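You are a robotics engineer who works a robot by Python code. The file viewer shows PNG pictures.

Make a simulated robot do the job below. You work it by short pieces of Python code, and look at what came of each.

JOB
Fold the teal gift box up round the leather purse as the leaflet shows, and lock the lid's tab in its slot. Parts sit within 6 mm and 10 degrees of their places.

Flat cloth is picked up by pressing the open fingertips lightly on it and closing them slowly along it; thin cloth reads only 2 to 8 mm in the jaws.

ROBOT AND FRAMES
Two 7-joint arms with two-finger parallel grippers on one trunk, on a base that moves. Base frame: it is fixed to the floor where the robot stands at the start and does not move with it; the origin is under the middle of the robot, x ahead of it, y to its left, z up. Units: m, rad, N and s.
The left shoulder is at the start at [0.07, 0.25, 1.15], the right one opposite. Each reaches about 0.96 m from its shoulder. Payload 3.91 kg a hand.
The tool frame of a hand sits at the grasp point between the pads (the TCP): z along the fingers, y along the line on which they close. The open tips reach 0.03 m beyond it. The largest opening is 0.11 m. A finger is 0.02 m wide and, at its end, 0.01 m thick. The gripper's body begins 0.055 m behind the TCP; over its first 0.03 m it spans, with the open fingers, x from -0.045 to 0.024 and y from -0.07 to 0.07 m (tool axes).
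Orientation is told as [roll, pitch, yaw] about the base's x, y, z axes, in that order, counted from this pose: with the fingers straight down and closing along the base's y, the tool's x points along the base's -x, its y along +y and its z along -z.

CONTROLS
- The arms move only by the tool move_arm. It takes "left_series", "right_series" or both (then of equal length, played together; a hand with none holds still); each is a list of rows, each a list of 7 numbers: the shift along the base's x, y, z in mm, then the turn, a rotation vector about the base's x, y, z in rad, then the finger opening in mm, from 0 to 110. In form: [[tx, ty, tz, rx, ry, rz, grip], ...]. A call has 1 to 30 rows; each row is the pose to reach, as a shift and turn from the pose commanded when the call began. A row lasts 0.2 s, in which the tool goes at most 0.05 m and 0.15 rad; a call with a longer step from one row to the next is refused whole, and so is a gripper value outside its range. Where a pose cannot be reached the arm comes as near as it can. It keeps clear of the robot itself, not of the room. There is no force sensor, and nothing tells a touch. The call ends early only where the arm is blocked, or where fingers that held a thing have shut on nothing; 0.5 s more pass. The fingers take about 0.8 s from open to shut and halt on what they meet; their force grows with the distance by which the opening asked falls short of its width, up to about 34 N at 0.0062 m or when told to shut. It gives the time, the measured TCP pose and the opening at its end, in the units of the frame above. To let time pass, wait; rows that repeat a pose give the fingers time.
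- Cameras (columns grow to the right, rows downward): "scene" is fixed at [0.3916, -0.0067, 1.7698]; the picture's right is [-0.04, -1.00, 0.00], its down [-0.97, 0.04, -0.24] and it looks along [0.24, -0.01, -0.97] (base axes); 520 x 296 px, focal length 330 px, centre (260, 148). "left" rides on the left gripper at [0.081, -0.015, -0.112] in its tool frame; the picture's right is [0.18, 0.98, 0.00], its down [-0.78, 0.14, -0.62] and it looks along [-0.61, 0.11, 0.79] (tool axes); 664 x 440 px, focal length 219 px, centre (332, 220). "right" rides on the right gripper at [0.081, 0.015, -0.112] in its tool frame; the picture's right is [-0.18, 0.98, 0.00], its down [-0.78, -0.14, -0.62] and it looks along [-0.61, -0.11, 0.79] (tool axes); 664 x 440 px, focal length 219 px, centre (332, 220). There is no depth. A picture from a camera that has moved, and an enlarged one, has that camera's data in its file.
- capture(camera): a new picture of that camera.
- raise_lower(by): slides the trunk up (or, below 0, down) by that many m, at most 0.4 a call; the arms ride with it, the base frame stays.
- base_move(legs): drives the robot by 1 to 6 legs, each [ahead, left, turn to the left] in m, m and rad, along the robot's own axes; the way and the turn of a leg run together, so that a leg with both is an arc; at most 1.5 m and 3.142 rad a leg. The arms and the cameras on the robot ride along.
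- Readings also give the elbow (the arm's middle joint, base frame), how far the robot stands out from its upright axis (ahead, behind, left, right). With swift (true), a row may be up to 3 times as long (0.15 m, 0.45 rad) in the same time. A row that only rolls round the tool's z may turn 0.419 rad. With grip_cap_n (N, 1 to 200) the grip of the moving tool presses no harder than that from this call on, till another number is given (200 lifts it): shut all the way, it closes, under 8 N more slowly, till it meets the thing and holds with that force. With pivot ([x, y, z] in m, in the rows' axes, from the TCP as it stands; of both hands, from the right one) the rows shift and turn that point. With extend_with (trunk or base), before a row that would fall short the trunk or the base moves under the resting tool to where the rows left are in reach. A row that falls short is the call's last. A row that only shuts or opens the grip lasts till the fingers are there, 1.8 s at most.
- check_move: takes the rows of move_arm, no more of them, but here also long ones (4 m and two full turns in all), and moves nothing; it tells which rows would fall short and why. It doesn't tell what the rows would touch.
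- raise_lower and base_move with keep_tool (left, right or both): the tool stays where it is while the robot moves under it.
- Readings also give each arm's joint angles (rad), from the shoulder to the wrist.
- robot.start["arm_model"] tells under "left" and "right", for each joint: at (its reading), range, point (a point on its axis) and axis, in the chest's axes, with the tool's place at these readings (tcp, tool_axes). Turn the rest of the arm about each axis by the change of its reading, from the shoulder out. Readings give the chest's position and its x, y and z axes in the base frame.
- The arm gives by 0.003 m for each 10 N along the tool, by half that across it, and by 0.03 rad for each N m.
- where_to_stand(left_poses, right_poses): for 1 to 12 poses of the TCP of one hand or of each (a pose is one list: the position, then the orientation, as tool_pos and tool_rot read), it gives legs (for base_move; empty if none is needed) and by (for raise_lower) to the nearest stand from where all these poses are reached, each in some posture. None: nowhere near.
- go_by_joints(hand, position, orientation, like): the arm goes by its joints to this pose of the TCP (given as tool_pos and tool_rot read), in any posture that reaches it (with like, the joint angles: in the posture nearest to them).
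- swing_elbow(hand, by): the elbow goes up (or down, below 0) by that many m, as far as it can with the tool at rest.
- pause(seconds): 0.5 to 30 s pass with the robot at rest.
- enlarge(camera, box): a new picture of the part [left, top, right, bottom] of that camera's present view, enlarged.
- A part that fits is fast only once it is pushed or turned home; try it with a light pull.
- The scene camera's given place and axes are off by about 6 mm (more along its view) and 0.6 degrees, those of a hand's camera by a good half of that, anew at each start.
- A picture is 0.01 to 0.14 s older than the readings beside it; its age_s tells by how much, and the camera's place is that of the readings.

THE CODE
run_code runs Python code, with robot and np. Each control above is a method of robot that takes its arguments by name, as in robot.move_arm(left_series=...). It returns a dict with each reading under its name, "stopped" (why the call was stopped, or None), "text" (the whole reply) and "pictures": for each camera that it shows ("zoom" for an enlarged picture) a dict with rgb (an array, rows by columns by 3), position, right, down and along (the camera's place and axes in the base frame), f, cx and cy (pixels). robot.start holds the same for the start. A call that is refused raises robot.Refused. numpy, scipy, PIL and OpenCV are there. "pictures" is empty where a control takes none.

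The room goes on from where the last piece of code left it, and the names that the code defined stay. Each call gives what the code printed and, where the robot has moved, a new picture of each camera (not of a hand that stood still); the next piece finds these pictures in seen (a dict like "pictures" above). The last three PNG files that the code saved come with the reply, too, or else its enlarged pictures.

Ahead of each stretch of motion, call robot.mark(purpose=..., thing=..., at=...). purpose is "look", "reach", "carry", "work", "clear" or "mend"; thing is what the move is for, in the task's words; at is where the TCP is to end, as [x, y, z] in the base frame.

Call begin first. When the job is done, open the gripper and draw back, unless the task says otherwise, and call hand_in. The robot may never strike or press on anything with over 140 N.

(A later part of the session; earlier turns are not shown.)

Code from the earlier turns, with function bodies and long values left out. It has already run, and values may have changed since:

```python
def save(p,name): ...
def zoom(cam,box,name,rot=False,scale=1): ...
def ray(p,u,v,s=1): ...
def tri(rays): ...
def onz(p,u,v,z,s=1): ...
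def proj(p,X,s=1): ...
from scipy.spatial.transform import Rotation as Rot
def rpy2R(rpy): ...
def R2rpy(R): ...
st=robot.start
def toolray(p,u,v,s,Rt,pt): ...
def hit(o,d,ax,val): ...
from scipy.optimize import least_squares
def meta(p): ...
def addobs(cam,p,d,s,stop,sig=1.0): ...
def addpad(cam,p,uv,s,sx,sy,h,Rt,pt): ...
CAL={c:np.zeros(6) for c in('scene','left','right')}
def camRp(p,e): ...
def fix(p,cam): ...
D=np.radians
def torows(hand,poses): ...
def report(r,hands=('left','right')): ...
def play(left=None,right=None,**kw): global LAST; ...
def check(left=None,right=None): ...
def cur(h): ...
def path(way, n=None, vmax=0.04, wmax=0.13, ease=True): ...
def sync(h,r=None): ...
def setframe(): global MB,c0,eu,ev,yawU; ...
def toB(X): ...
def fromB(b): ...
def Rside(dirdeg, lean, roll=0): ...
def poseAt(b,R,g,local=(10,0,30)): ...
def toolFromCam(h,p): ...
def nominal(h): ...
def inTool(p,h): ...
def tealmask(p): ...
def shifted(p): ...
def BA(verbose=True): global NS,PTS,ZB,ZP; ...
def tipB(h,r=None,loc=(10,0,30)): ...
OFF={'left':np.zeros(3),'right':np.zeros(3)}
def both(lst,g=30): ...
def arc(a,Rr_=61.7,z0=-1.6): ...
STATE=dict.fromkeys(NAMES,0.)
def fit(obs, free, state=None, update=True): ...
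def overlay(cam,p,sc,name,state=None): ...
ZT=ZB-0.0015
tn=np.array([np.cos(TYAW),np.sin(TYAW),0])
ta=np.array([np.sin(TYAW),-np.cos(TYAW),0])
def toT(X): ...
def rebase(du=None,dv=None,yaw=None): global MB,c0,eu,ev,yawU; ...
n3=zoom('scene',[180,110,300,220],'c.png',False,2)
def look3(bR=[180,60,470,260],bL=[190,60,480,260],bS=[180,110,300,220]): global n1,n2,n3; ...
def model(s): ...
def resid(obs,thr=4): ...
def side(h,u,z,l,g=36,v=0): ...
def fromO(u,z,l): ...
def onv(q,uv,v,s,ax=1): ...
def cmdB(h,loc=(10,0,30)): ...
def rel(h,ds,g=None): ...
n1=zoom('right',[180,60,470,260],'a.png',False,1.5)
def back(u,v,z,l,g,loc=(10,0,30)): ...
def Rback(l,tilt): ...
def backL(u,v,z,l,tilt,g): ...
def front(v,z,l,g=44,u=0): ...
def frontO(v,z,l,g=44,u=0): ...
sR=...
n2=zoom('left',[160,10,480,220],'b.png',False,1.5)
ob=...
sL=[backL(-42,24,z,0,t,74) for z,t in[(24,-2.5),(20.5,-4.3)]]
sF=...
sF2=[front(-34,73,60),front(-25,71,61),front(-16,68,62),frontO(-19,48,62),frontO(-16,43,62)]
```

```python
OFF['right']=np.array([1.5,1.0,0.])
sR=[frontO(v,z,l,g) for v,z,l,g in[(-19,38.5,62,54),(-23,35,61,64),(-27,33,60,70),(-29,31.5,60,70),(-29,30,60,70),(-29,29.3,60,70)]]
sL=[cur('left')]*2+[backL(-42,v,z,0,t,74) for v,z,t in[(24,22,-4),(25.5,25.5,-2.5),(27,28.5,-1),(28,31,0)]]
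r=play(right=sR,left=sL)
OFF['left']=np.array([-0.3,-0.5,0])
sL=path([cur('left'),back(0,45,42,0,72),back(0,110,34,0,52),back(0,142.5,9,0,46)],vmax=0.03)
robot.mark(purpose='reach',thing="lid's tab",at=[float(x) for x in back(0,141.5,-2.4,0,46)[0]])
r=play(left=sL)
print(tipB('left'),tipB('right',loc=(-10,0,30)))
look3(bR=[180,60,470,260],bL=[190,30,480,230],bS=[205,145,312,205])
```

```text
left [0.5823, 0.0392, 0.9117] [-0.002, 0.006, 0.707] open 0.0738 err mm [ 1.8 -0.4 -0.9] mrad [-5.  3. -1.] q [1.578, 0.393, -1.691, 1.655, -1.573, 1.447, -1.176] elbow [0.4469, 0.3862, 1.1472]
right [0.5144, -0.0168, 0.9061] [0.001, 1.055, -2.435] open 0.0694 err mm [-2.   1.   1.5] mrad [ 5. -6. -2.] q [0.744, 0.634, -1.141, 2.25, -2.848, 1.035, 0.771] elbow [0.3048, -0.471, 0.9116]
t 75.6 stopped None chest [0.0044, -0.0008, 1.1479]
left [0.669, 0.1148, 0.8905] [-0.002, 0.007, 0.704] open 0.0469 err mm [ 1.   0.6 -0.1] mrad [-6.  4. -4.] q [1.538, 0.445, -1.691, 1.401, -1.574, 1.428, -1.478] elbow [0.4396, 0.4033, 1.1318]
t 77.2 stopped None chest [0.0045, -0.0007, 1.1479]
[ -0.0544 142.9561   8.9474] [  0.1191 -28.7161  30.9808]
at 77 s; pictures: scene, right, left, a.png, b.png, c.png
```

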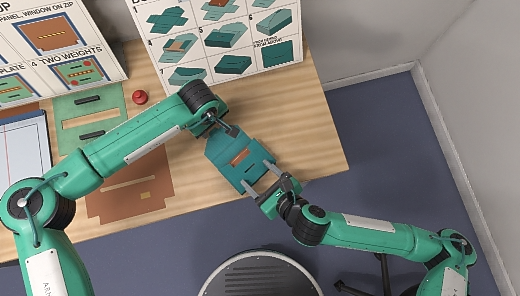

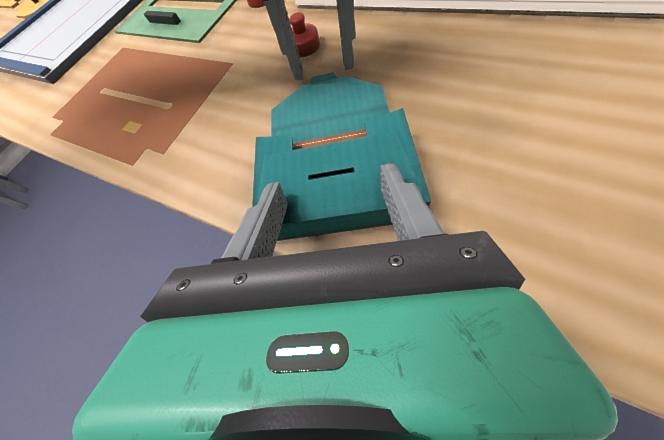

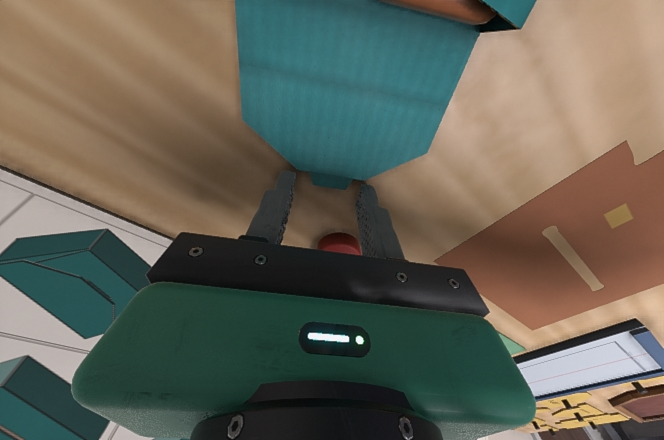

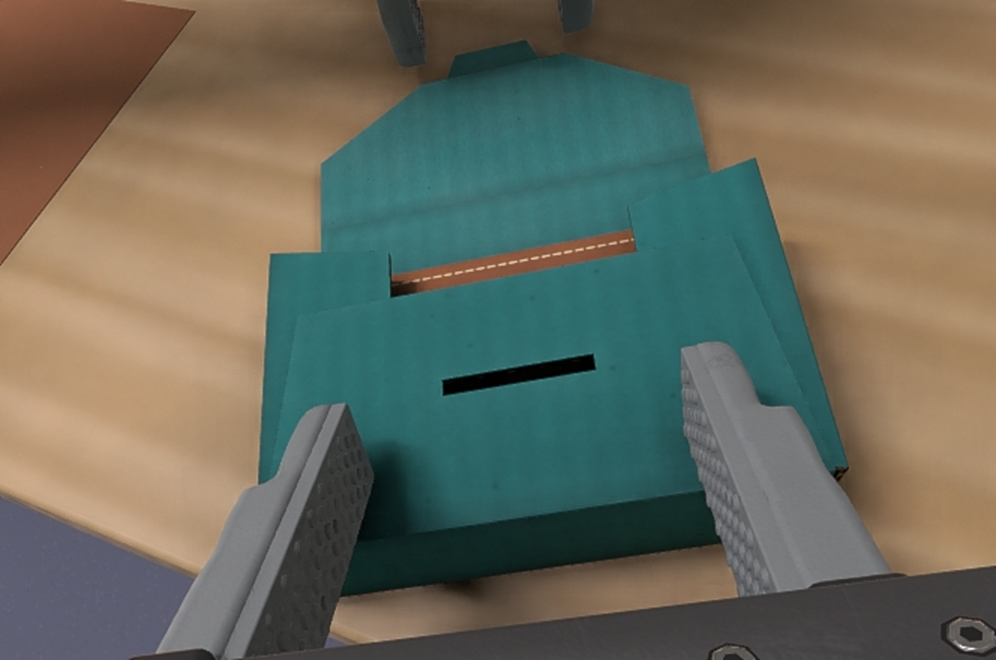

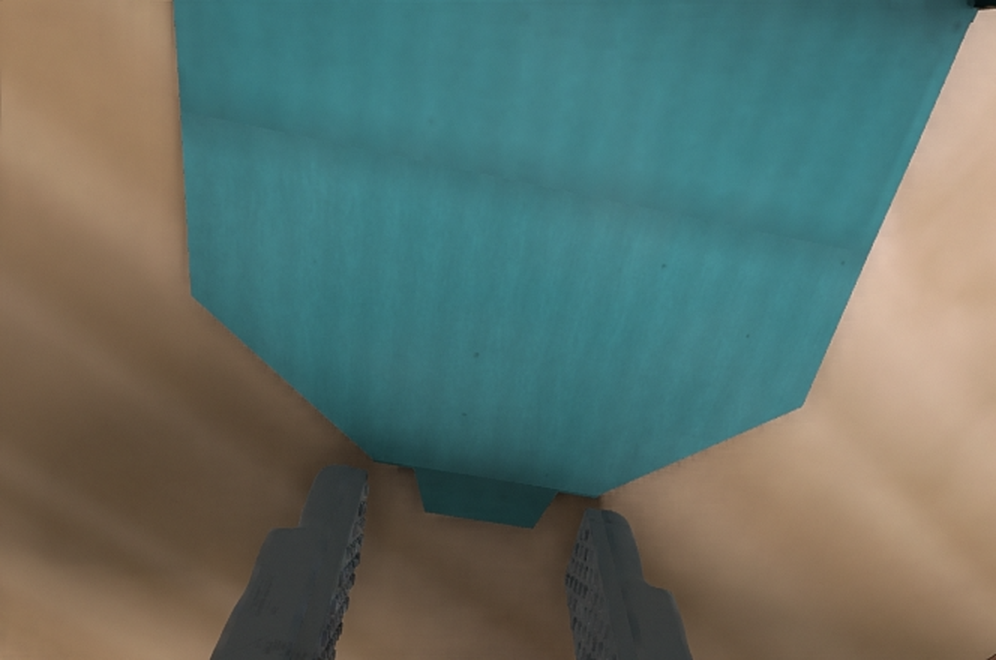

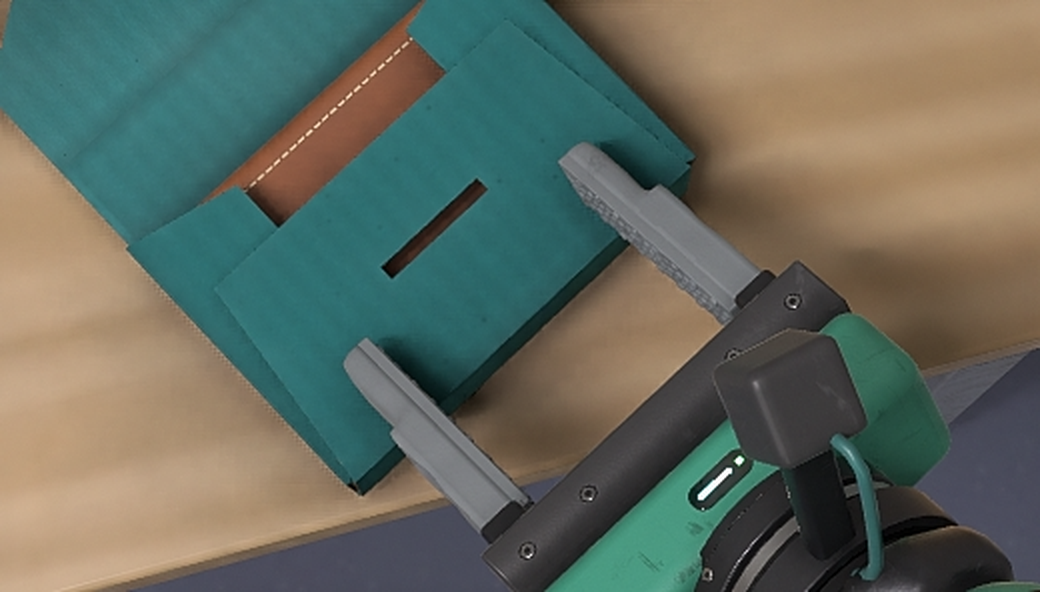

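```python
STATE.update(F1=93,F2=88,R1=84,R2=98,L1=90,L2=92)
ob=[('right',n1,1.5,{'Bsl':(321,162),'Bsr':(690,87),'B3l':(455,55),'B3r':(527,40),'L1b':(270,254),'R1b':(756,158),'L2b':(388,253),'R2b':(629,205),'F2l':(297,316),'F2r':(733,235),'Fsbl':(442,381),'Fsar':(596,368),'R1f':(848,467)}),
     ('left',n2,1.5,{'Bsr':(191,294),'Bsl':(803,406),'B2r':(374,461),'B2l':(601,496),'B3r':(426,512),'B3l':(534,528),'Btr':(414,468),'Btl':(557,491)}),
    ('scene',n3,2,{'L1b':(127,248),'L2b':(237,184),'F2l':(215,289),'F2r':(508,19),'R1f':(694,158),'Fsbl':(380,267),'Fsar':(488,188)})]
fit(ob,['du','dv','yaw','L1','L2','R1','R2','F1','F2','B3']);rebase()
print(tipB('left'),cmdB('left'))
def toolInBox(h,p,sc,d):
    M=model(STATE)
    def res(e):
        Rc,o=camRp(p,CAL[h]+e*np.array([.002]*3+[.003]*3));r=list(e)
        for k,(u,v) in d.items():
            q=Rc.T@(fromB(M[k])-o);r+=[(p['cx']+p['f']*q[0]/q[2]-u/sc),(p['cy']+p['f']*q[1]/q[2]-v/sc)]
        return r
    e=least_squares(res,np.zeros(6)).x
    Rc,o=camRp(p,CAL[h]+e*np.array([.002]*3+[.003]*3));Rm,om=camRp(inTool(p,h),CAL[h]);Rt=Rc@Rm.T;return o-Rt@om,Rt
pt,Rt=toolInBox(*ob[1]);print('vision',toB(pt+Rt@[.0098,0,.03]))
```

```text
{'du': (-1.0, 0.5), 'dv': (2.4, 0.6), 'yaw': (0.4, 0.1), 'L1': (87.4, 0.8), 'L2': (93.4, 1.6), 'R1': (84.5, 0.8), 'R2': (95.6, 1.5), 'F1': (91.6, 1.0), 'F2': (88.4, 0.8), 'B3': (10.4, 4.1)} rms 0.69 max 3.1
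box [0.5538 0.0175 0.8516] 40.92025848810296 [-1.2117 77.1897 -0.0075]
[  1.887  140.5813   8.9474] [  1.6351 139.6268   9.    ]
vision [  1.9969 139.1559   6.5482]
at 77 s; pictures: none, as the robot has not moved
```

```python
t1=zoom('right',[270,45,380,118],'a.png',False,1.5)
t2=zoom('left',[275,145,385,218],'b.png',False,1.5)
STATE.update(B3=0.)
overlay('left',n2,1.5,'c.png')
```

```text
at 77 s; pictures: a.png, b.png, c.png
```

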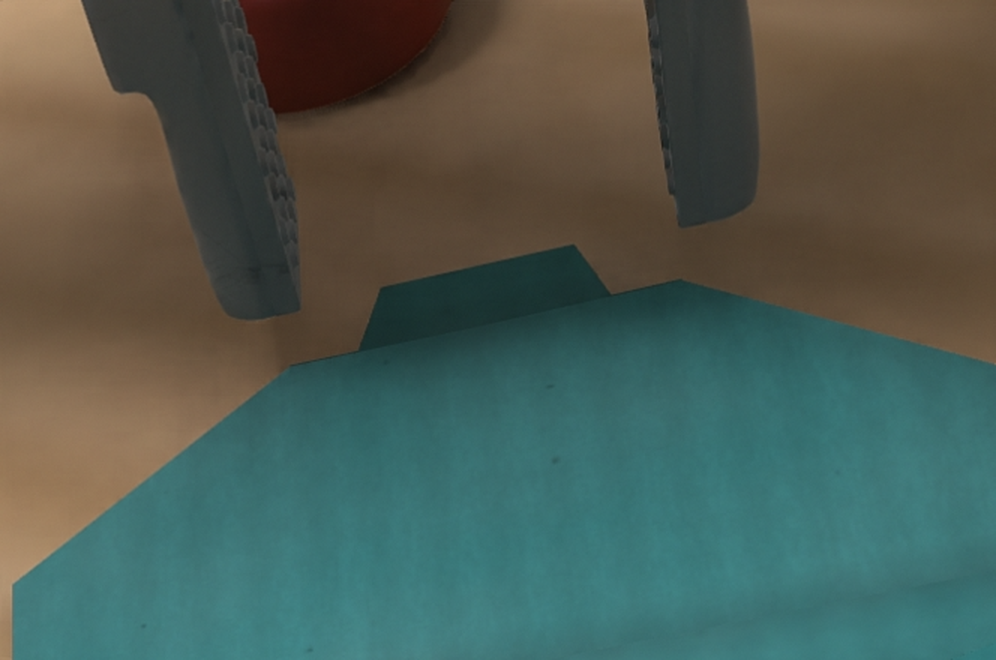

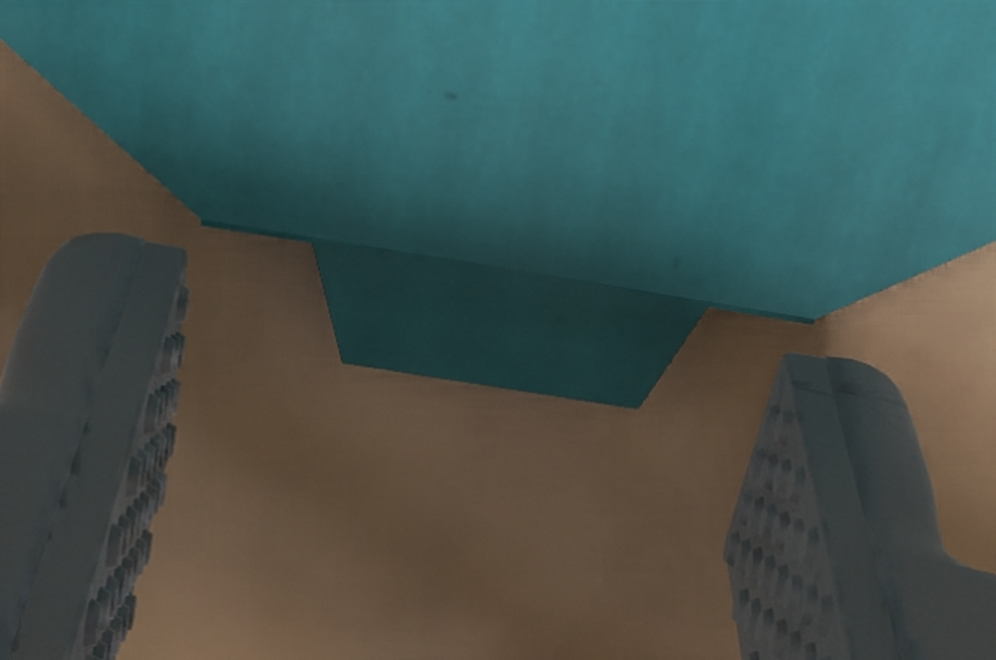

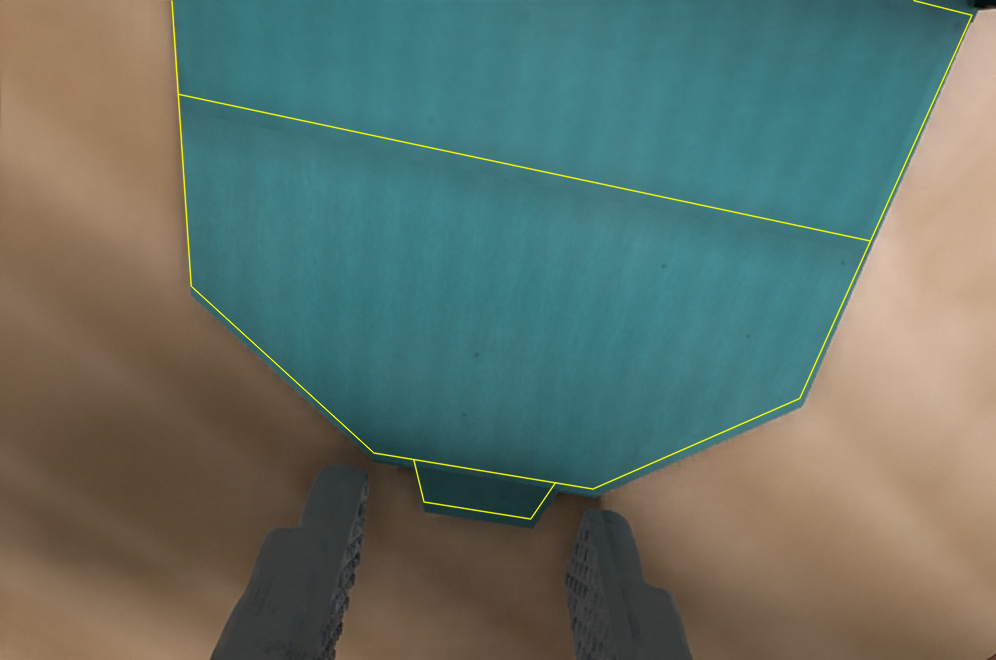

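```python
OFF['left']=np.array([-0.4,0.3,0])
r=play(left=[back(0,142.2,z,0,44) for z in(5,1,-2.2)])
print(tipB('left'))
t2=zoom('left',[275,145,385,218],'a.png',False,1.5)
r=play(left=[back(0,142.2,-2.2,0,24)],grip_cap_n=6)
print(tipB('left'))
t2=zoom('left',[275,145,385,218],'b.png',False,1.5)
t1=zoom('right',[270,45,380,118],'c.png',False,1.5)
```

```text
left [0.6692, 0.1164, 0.8785] [-0.002, 0.007, 0.712] open 0.044 err mm [ 0.4 -1.3 -0.9] mrad [-6.  4. -2.] q [1.525, 0.447, -1.698, 1.4, -1.583, 1.415, -1.473] elbow [0.44, 0.4041, 1.1286]
t 78.2 stopped None chest [0.0045, -0.0007, 1.1479]
[  0.8907 141.7805  -3.0526]
left [0.6687, 0.1162, 0.8785] [0.002, 0.003, 0.713] open 0.032 err mm [-0.1 -1.5 -0.9] mrad [-0.  4. -1.] q [1.525, 0.445, -1.7, 1.398, -1.585, 1.417, -1.471] elbow [0.4409, 0.4038, 1.1328]
t 79.6 stopped None chest [0.0041, -0.0007, 1.1479]
[  0.6046 141.3916  -3.0932]
at 80 s; pictures: scene, left, a.png, b.png, c.png
```

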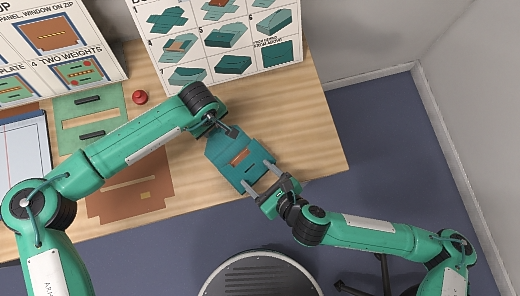

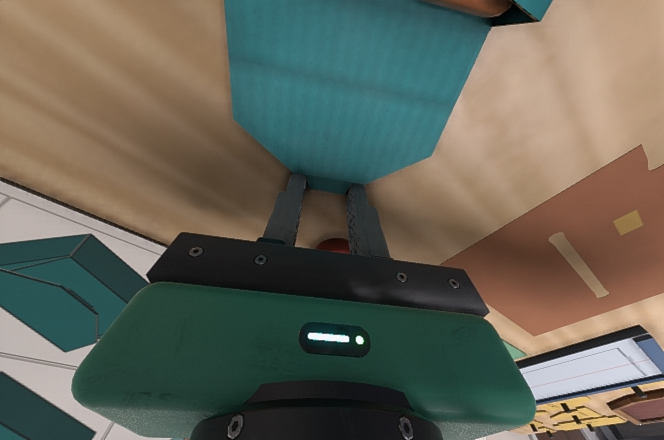

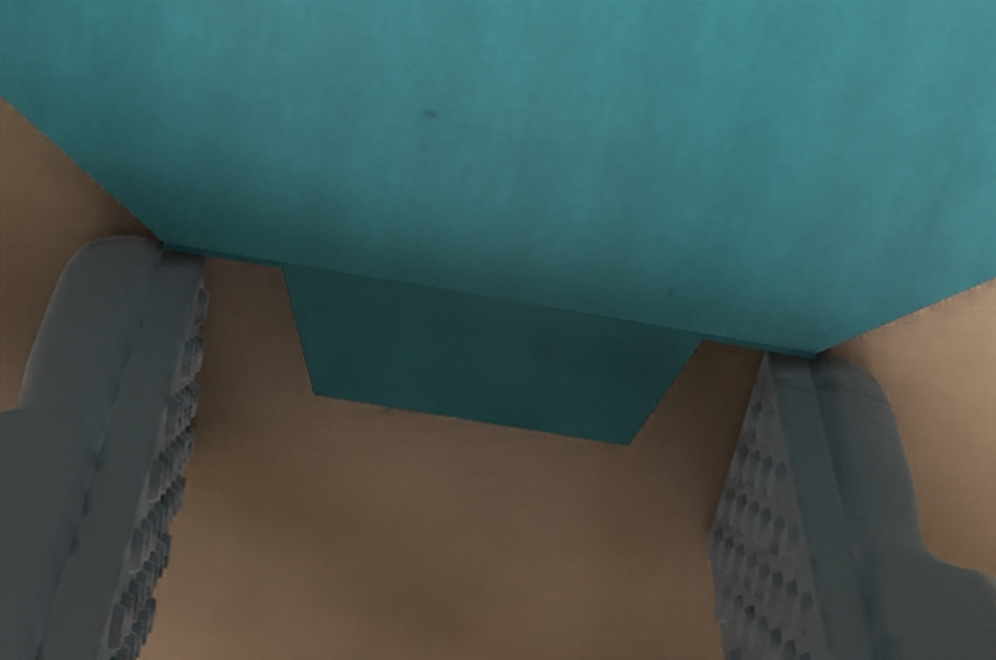

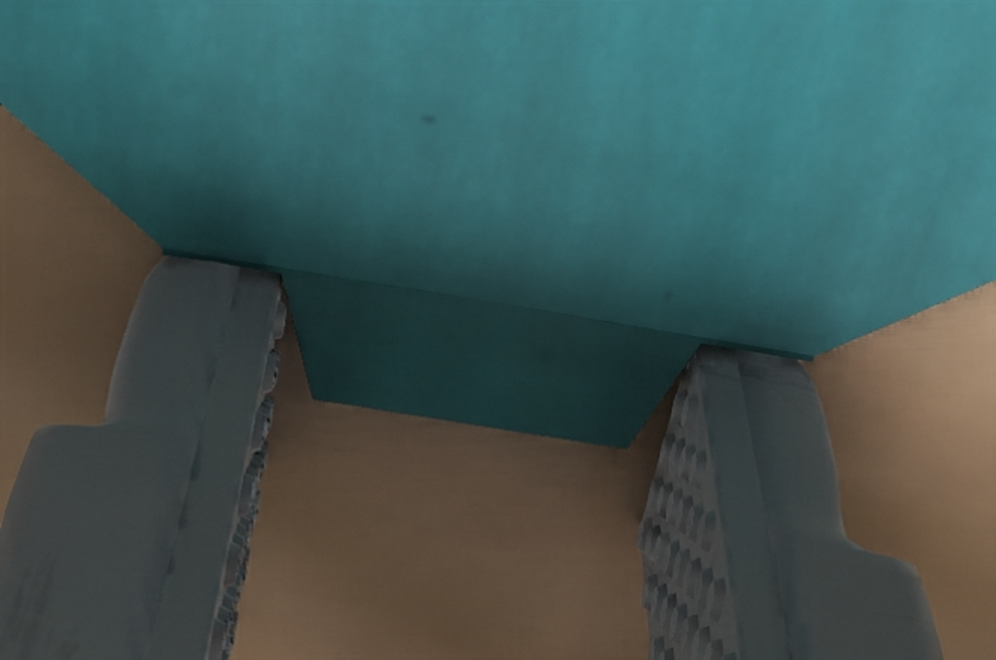

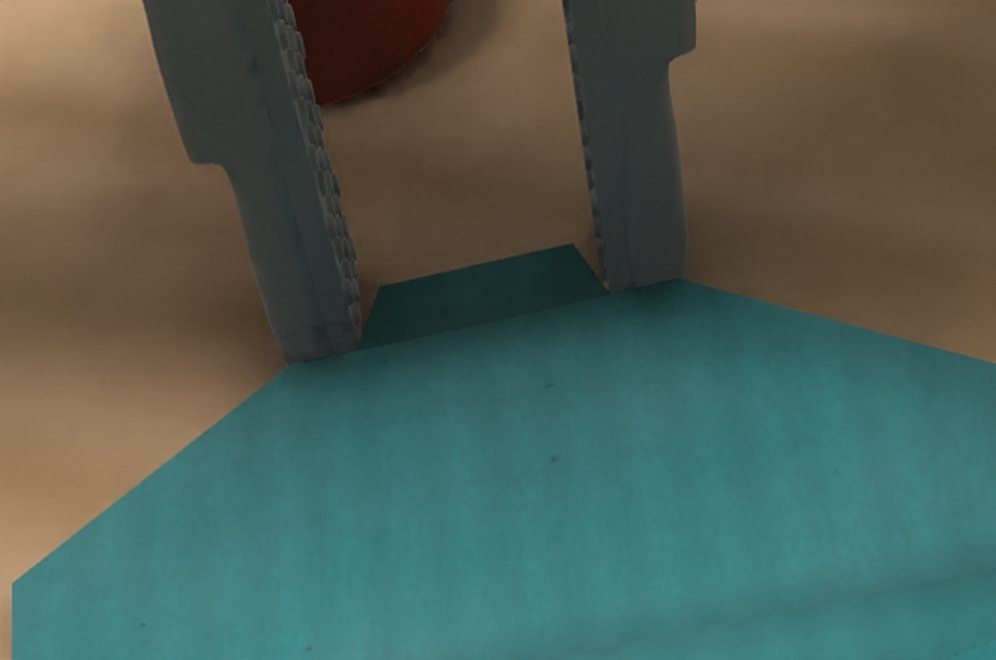

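```python
rows=[(142.2,-3.6)]+[(47.3+R_*np.cos(D(a)),-1.2+R_*np.sin(D(a))) for a,R_ in((0,94.8),(2.5,94.7),(7,94.6),(13,94.5),(20,94.3),(27,94.1),(33,93.9),(37,93.8))]
robot.mark(purpose='work',thing='back wall and lid of the teal gift box',at=[float(x) for x in back(0,*rows[-1],0,24)[0]])
r=play(left=[back(0,v,z,0,24) for v,z in rows])
if r['stopped']: sync('left')
print(tipB('left'))
look3(bR=[180,0,470,200],bL=[190,30,480,230],bS=[180,110,300,220])
```

```text
left [0.6547, 0.1045, 0.9378] [0.003, -0.001, 0.712] open 0.0305 err mm [ 1.  -0.1  0.9] mrad [ 3.  1. -2.] q [1.607, 0.45, -1.677, 1.468, -1.532, 1.484, -1.415] elbow [0.4401, 0.4062, 1.1614]
t 81.8 stopped None chest [0.0044, -0.0004, 1.1484]
[  0.2355 123.2694  56.1667]
at 82 s; pictures: scene, left, a.png, b.png, c.png
```

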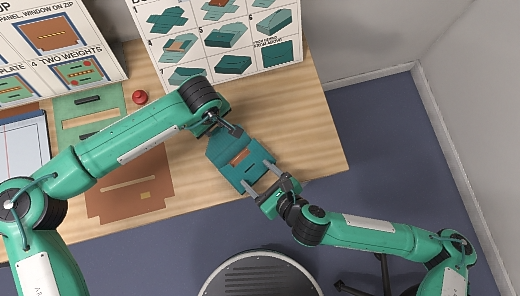

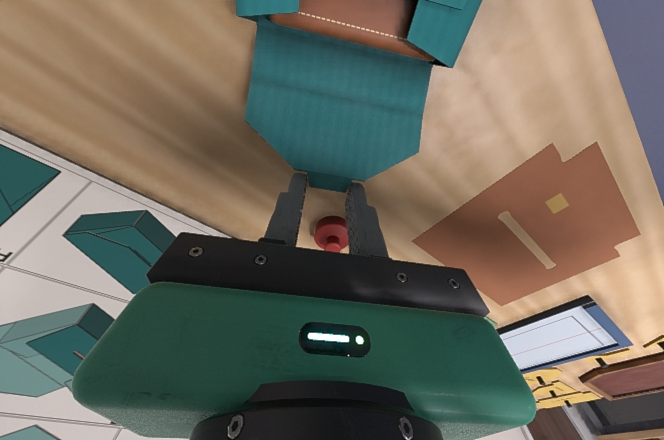

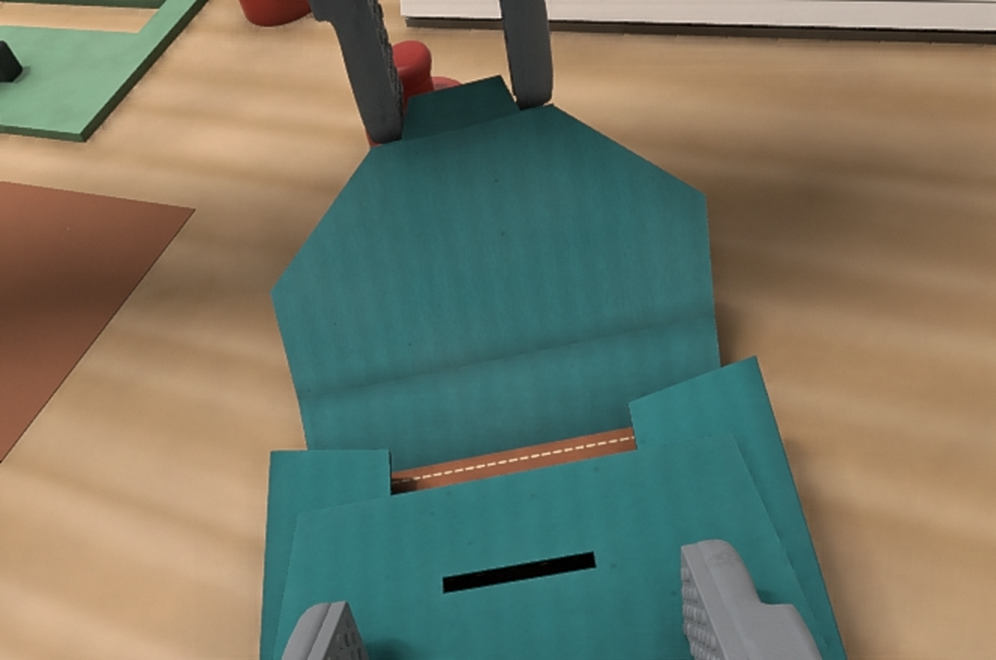

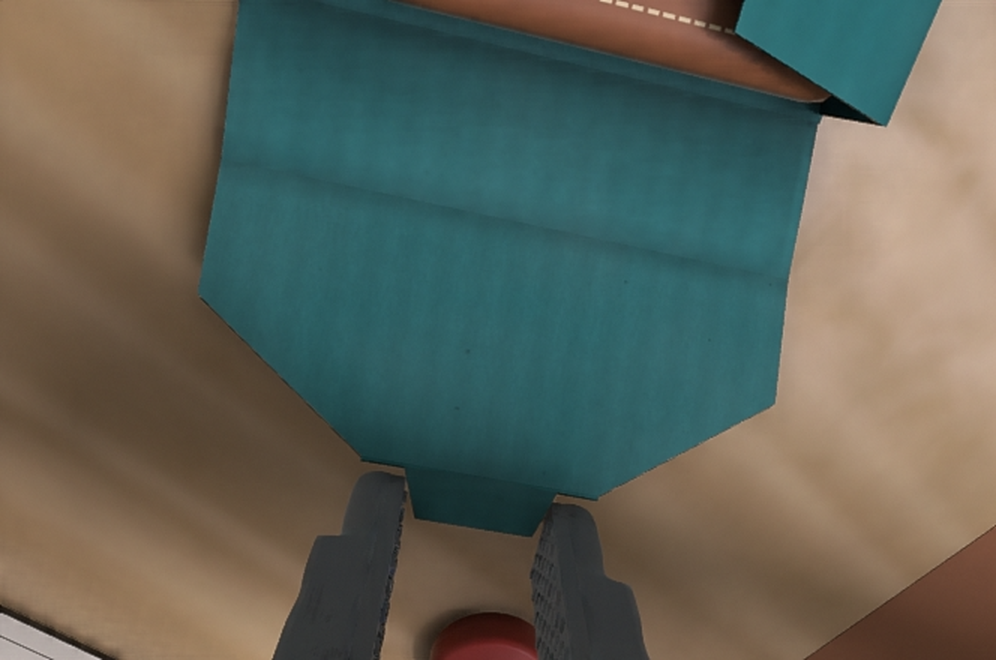

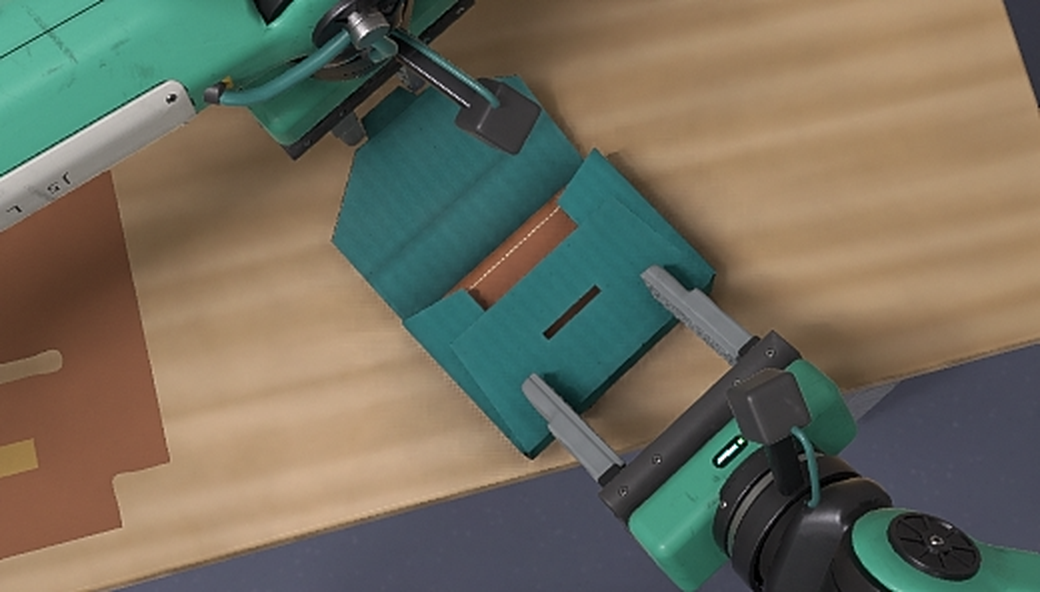

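```python
def Rv(psi): return MB@Rot.from_euler('x',D(psi-90)).as_matrix()@MB.T@Rside(180,0)
def jaw(v,z,psi,g,u=0,loc=(0,0,30)): return poseAt(np.array([u,v,z])+OFF['left'],Rv(psi),g,loc)
robot.mark(purpose='reach',thing="lid's tab",at=[float(x) for x in jaw(130,50,65,20)[0]])
OFF['left']=np.array([0.,0.,0])
c=cur('left')
sL=[(c[0],c[1],38)]+path([(c[0],c[1],38),poseAt([0,137,66],Rside(97,2),42,(0,0,30)),poseAt([0,141,70],Rot.from_matrix([Rside(135,0)])[0].as_matrix()@Rot.from_rotvec([0,0,0]).as_matrix(),36,(0,0,30)),jaw(142,64,66,26)],vmax=0.03)
sL=[(c[0],c[1],38)]+path([(c[0],c[1],38),poseAt([0,138,67],Rside(97,2),42,(0,0,30)),jaw(142,66,66,26)],vmax=0.03)
print(len(sL));check(left=sL+[jaw(135,30,90,0),jaw(135,30,128,0)])
r=play(left=sL,grip_cap_n=200)
if r['stopped']: sync('left')
print(tipB('left',loc=(0,0,30)))
look3(bR=[180,0,470,200],bL=[240,110,480,270],bS=[180,110,300,220])
```

```text
15
every row is in reach
left [0.6709, 0.118, 0.9458] [0.418, 0.003, 2.285] open 0.0276 err mm [ 0.6 -0.5  0.8] mrad [-2. -3.  0.] q [1.557, 0.445, -1.627, 1.185, -1.147, 1.555, -0.133] elbow [0.4401, 0.4049, 1.1434]
t 85.6 stopped None chest [0.0048, -0.0002, 1.1509]
[  0.84   142.1449  66.7596]
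at 86 s; pictures: scene, left, a.png, b.png, c.png
```

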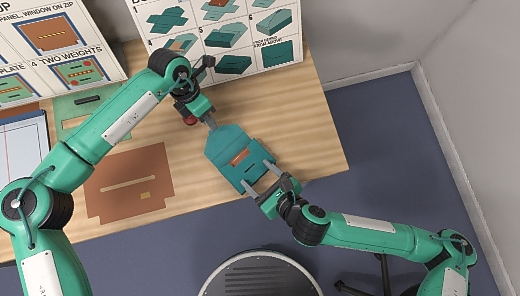

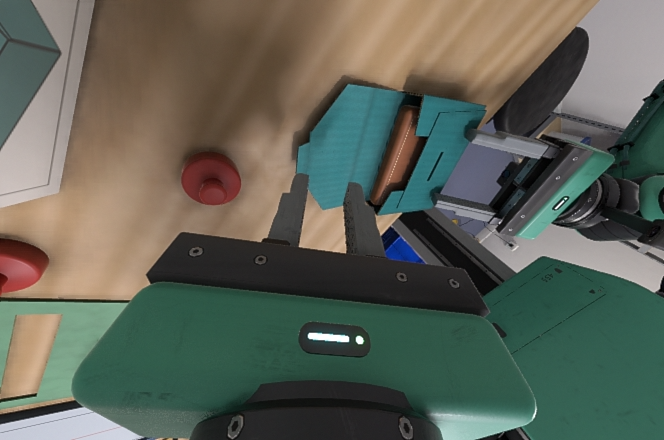

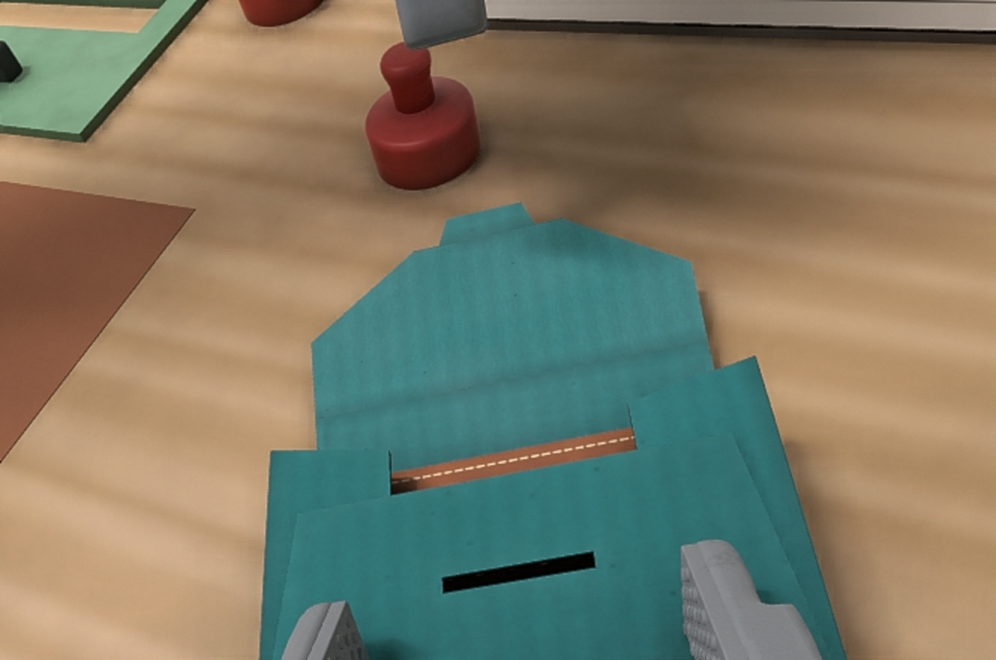

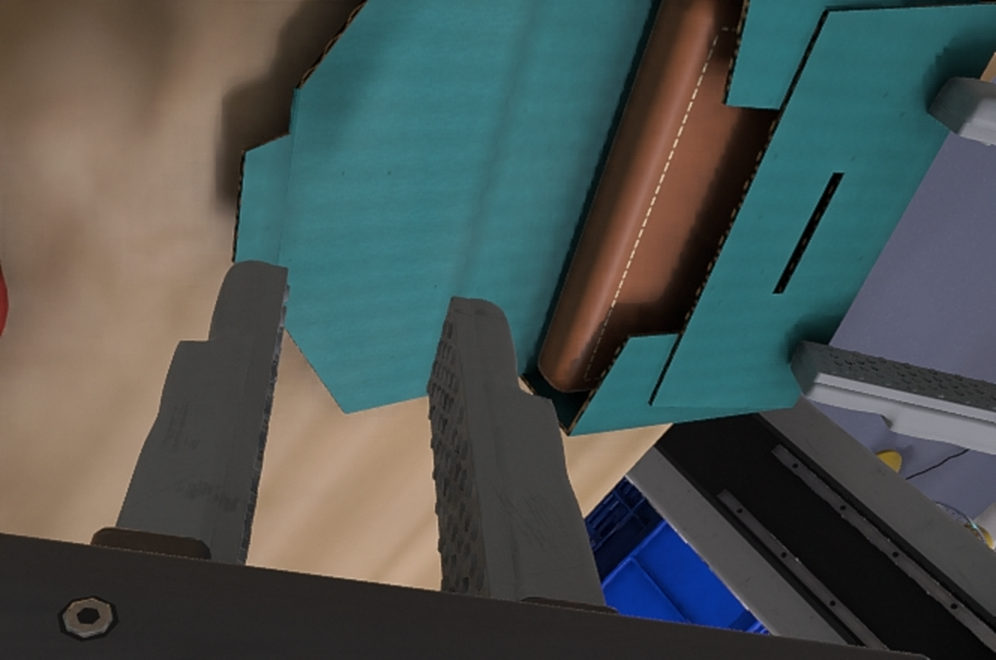

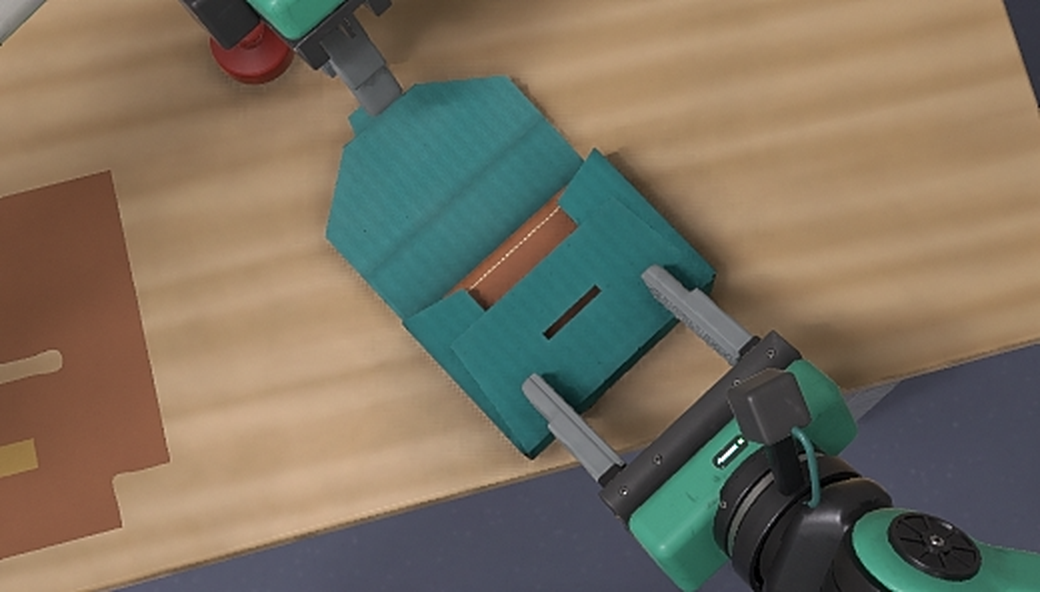

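```python
STATE.update(B1=10,B2=0,B3=0)
ob=[('right',n1,1.5,{'Bsl':(311,343),'Bsr':(692,262),'B3l':(447,218),'B3r':(521,203),'B2l':(412,252),'B2r':(563,219),'L1b':(270,452),'R1b':(756,356),'L2b':(388,451),'R2b':(629,403),'Fsbl':(442,578),'Fsar':(596,566)}),
     ('left',n2,1.5,{'Bsl':(346,414),'B2r':(298,88),'B2l':(287,330),'B3r':(246,152),'Btr':(291,134),'L1b':(572,435),'R2b':(729,104),'L2b':(631,337),'F2r':(829,12),'F2l':(654,405)}),
    ('scene',n3,2,{'Bsl':(326,238),'Bsr':(505,75),'B3l':(348,118),'R1b':(595,148),'L1b':(403,323)})]
fit(ob,['du','dv','B1','B2','B3']);rebase()
M=model(STATE)
for k in ['B1r','Btr','B3r']: print(k,M[k])
pt,Rt=toolInBox(*ob[1]);print('vision',toB(pt+Rt@[0,0,.03]),tipB('left',loc=(0,0,30)),cmdB('left',(0,0,30)))
print(toB(onz(fix(n1,'right'),420,188,ZT,1.5)))
```

```text
{'du': (0.3, 0.6), 'dv': (0.5, 0.6), 'B1': (9.0, 2.0), 'B2': (-1.0, 3.2), 'B3': (0.7, 4.3)} rms 1.7 max 11.7
box [0.5544 0.0176 0.8516] 40.92025848810296 [-1.1668 77.7561 -0.0075]
B1r [63.6    80.0901  5.2008]
Btr [ 16.5    138.9137  13.4557]
B3r [ 12.9    149.096   15.0086]
vision [  0.9313 142.1456  64.2804] [  0.5283 141.6697  66.7596] [ -0.3117 141.5248  66.    ]
[-26.0385 200.5256  -1.4925]
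at 86 s; pictures: none, as the robot has not moved
```

```python
def onA(q,uv,a):
    o,d=ray(q,*uv);o=toT(o);d=np.array([d@ta,d@tn,d[2]]);return o+d*(a-o[0])/d[0]
ql=fix(st['pictures']['left'],'left');qr=fix(st['pictures']['right'],'right')
LB_,LT_=onA(qr,(540,210),-173),onA(qr,(630,347),-173);print(LB_,LT_,onA(ql,(128,193),243),onA(ql,(75,345),243))
def leafclear(pose):
    p,R,g=pose;n=np.array([0,-(LT_-LB_)[2],(LT_-LB_)[1]]);n/=np.linalg.norm(n)
    return [round(float((toT(p+R@np.array(l)/1000)-LB_)@n-rad)) for l,rad in[((0,0,-190),70),((81,-15,-118),25),((24,-57,-60),0),((24,-57,-105),0)]]
print(leafclear(cur('left')),leafclear(jaw(141,13,62,24)))
sL=path([cur('left'),jaw(148,30,63,24),jaw(141,13.5,62,24)],vmax=0.018)
r=play(left=sL)
print(tipB('left',loc=(0,0,30)))
look3(bR=[260,35,400,128],bL=[260,120,410,220],bS=[180,110,267,160])
```

```text
[-173.      337.4544    9.0437] [-173.      480.3682  266.5599] [243.     348.3818   3.7666] [243.     504.7515 259.0041]
[105, 93, 97, 103] [66, 58, 65, 68]
left [0.6708, 0.1178, 0.8913] [0.48, 0.002, 2.284] open 0.0245 err mm [-0.7 -1.3 -0.3] mrad [ 4. -8. -1.] q [1.468, 0.422, -1.625, 1.115, -1.138, 1.527, -0.202] elbow [0.4398, 0.3982, 1.1103]
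t 87.2 stopped None chest [0.0048, -0.0003, 1.1509]
[  0.5711 139.7877  13.0668]
at 87 s; pictures: scene, left, a.png, b.png, c.png
```

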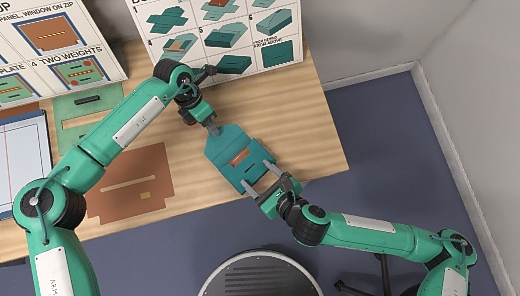

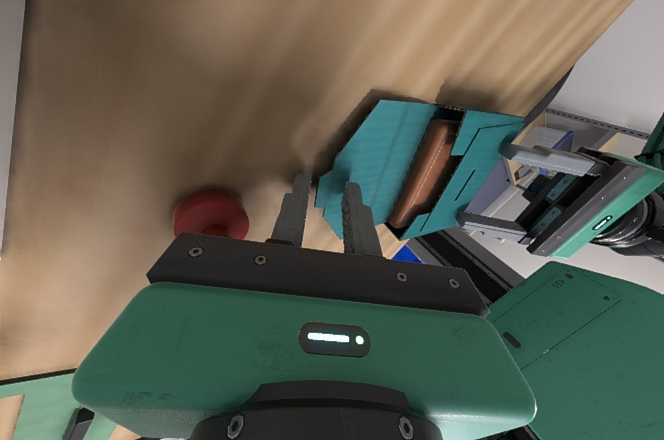

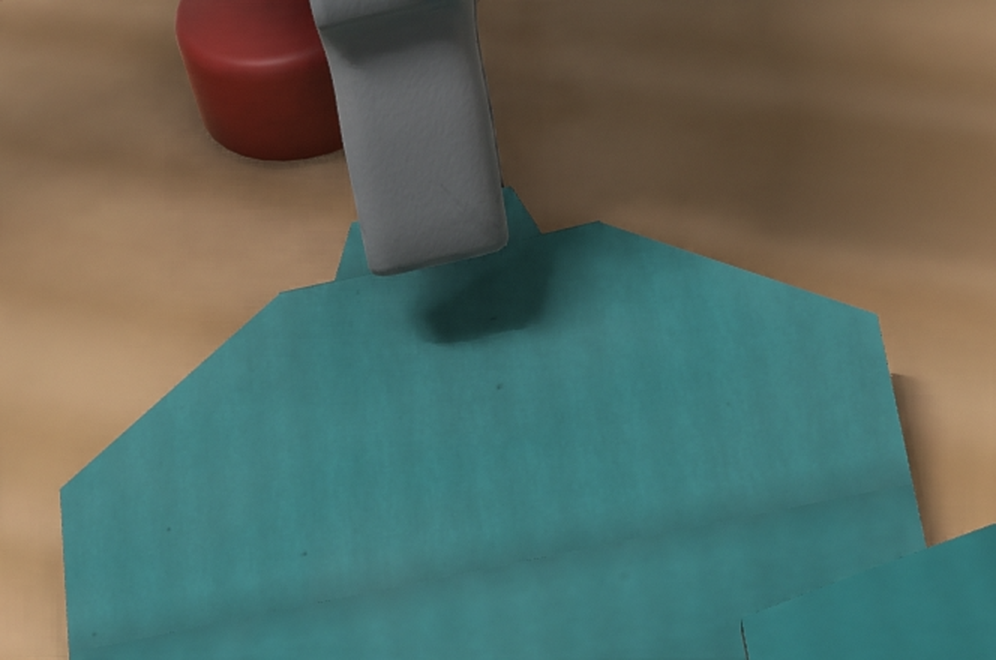

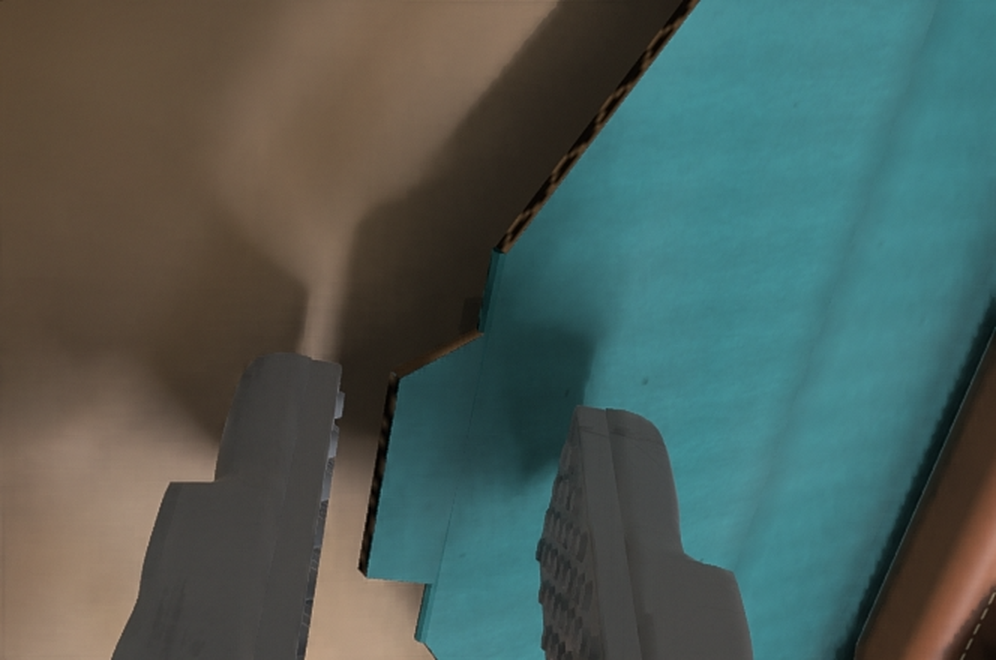

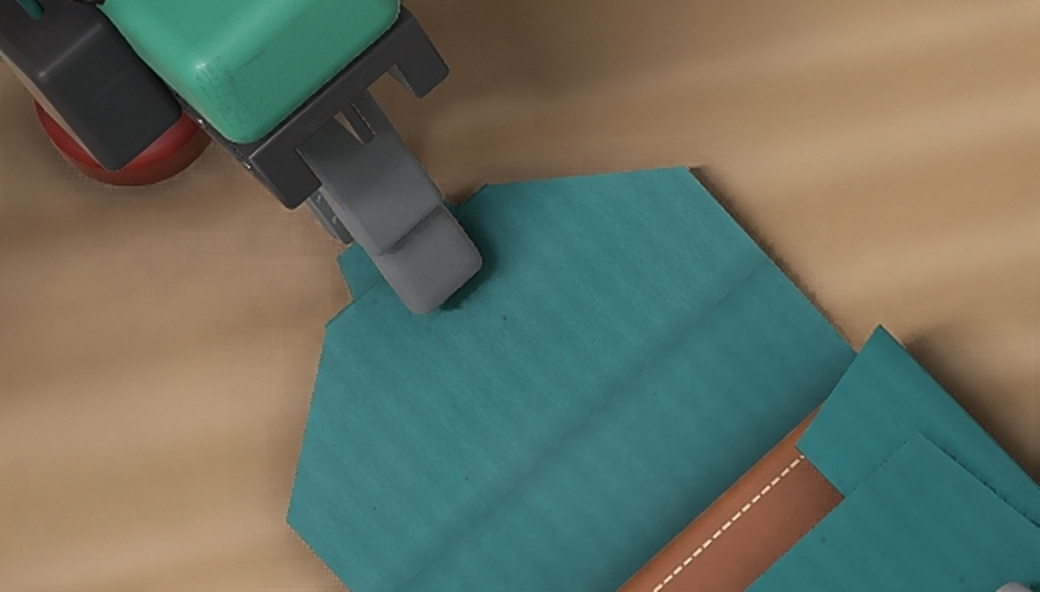

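```python
def tool2d(p,uv,x,sc=1.5,h='left'):
    q=fix(inTool(p,h),h);o,d=ray(q,*uv,sc);return np.round(hit(o,d,0,x/1000)[1:],1)
print('pad',tool2d(n2,(343,364),9.8),tool2d(n2,(576,405),9.8),'tip',tool2d(n2,(399,378),12.3),tool2d(n2,(367,576),-13.5),'crease',tool2d(n2,(484,336),15.9),tool2d(n2,(431,584),-17.1))
OFF['left']=np.array([-0.4,0.8,0])
def padB(v,z,psi,g): return jaw(v,z,psi,g,loc=(0,-g/2,30))
robot.mark(purpose='work',thing="lid's tab",at=[float(x) for x in jaw(135,26,128,0)[0]])
sL=[padB(v,z,62,g) for v,z,g in[(147.5,7.5,22),(145.3,10,20),(143.7,16,18),(141.7,23,16),(139.5,28.5,14),(137.7,32.7,13)]]
r=play(left=sL)
print(tipB('left',loc=(0,0,30)))
n2=zoom('left',[260,120,410,220],'b.png',False,1.5)
```

```text
pad [-12.9  29.3] [13.  29.1] tip [-6.9 23.5] [-6.7 23.7] crease [ 1.5 29.3] [ 1.3 29.2]
left [0.6669, 0.1133, 0.9151] [0.488, 0.006, 2.285] open 0.0127 err mm [ 1.8 -0.8  1.2] mrad [-4. -4.  0.] q [1.494, 0.438, -1.611, 1.157, -1.126, 1.541, -0.166] elbow [0.442, 0.4028, 1.1195]
t 88.7 stopped None chest [0.0048, -0.0002, 1.1509]
[  1.5364 133.6809  36.9789]
at 89 s; pictures: scene, left, b.png
```

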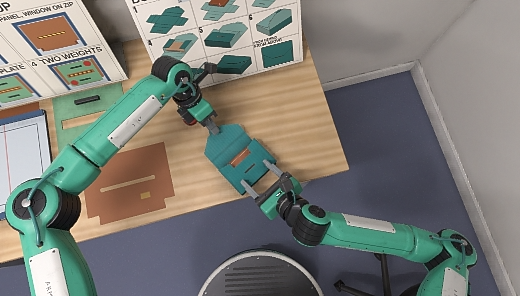

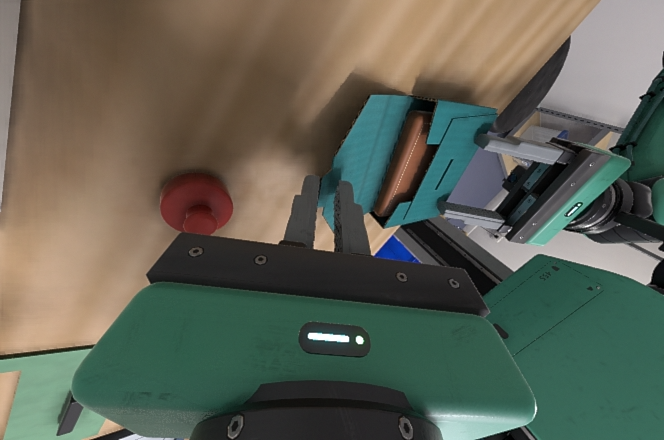

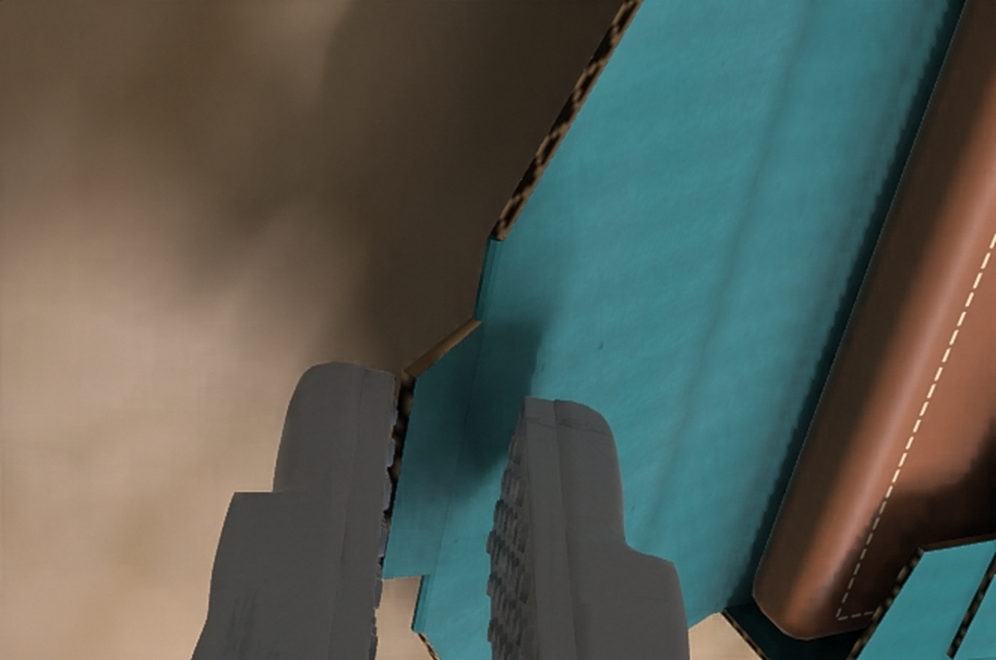

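```python
print('tip',tool2d(n2,(416,377),11.9),'crease',tool2d(n2,(483,322),15.5))
c=cur('left')
r=play(left=[(c[0],c[1],0)],grip_cap_n=14)
print(tipB('left',loc=(0,0,30)))
n2=zoom('left',[260,120,410,220],'b.png',False,1.5)
n1=zoom('right',[180,0,470,200],'a.png',False,1.5)
```

```text
tip [-5.1 25.1] crease [ 1.5 33.6]
left [0.6658, 0.1145, 0.9144] [0.486, 0.005, 2.288] open 0.0013 err mm [0.7 0.4 0.5] mrad [-2. -5.  3.] q [1.492, 0.436, -1.611, 1.154, -1.126, 1.541, -0.168] elbow [0.4395, 0.4036, 1.1213]
t 89.5 stopped None chest [0.0049, -0.0, 1.1509]
[ -0.0751 133.6892  36.2507]
at 90 s; pictures: scene, left, b.png, a.png
```

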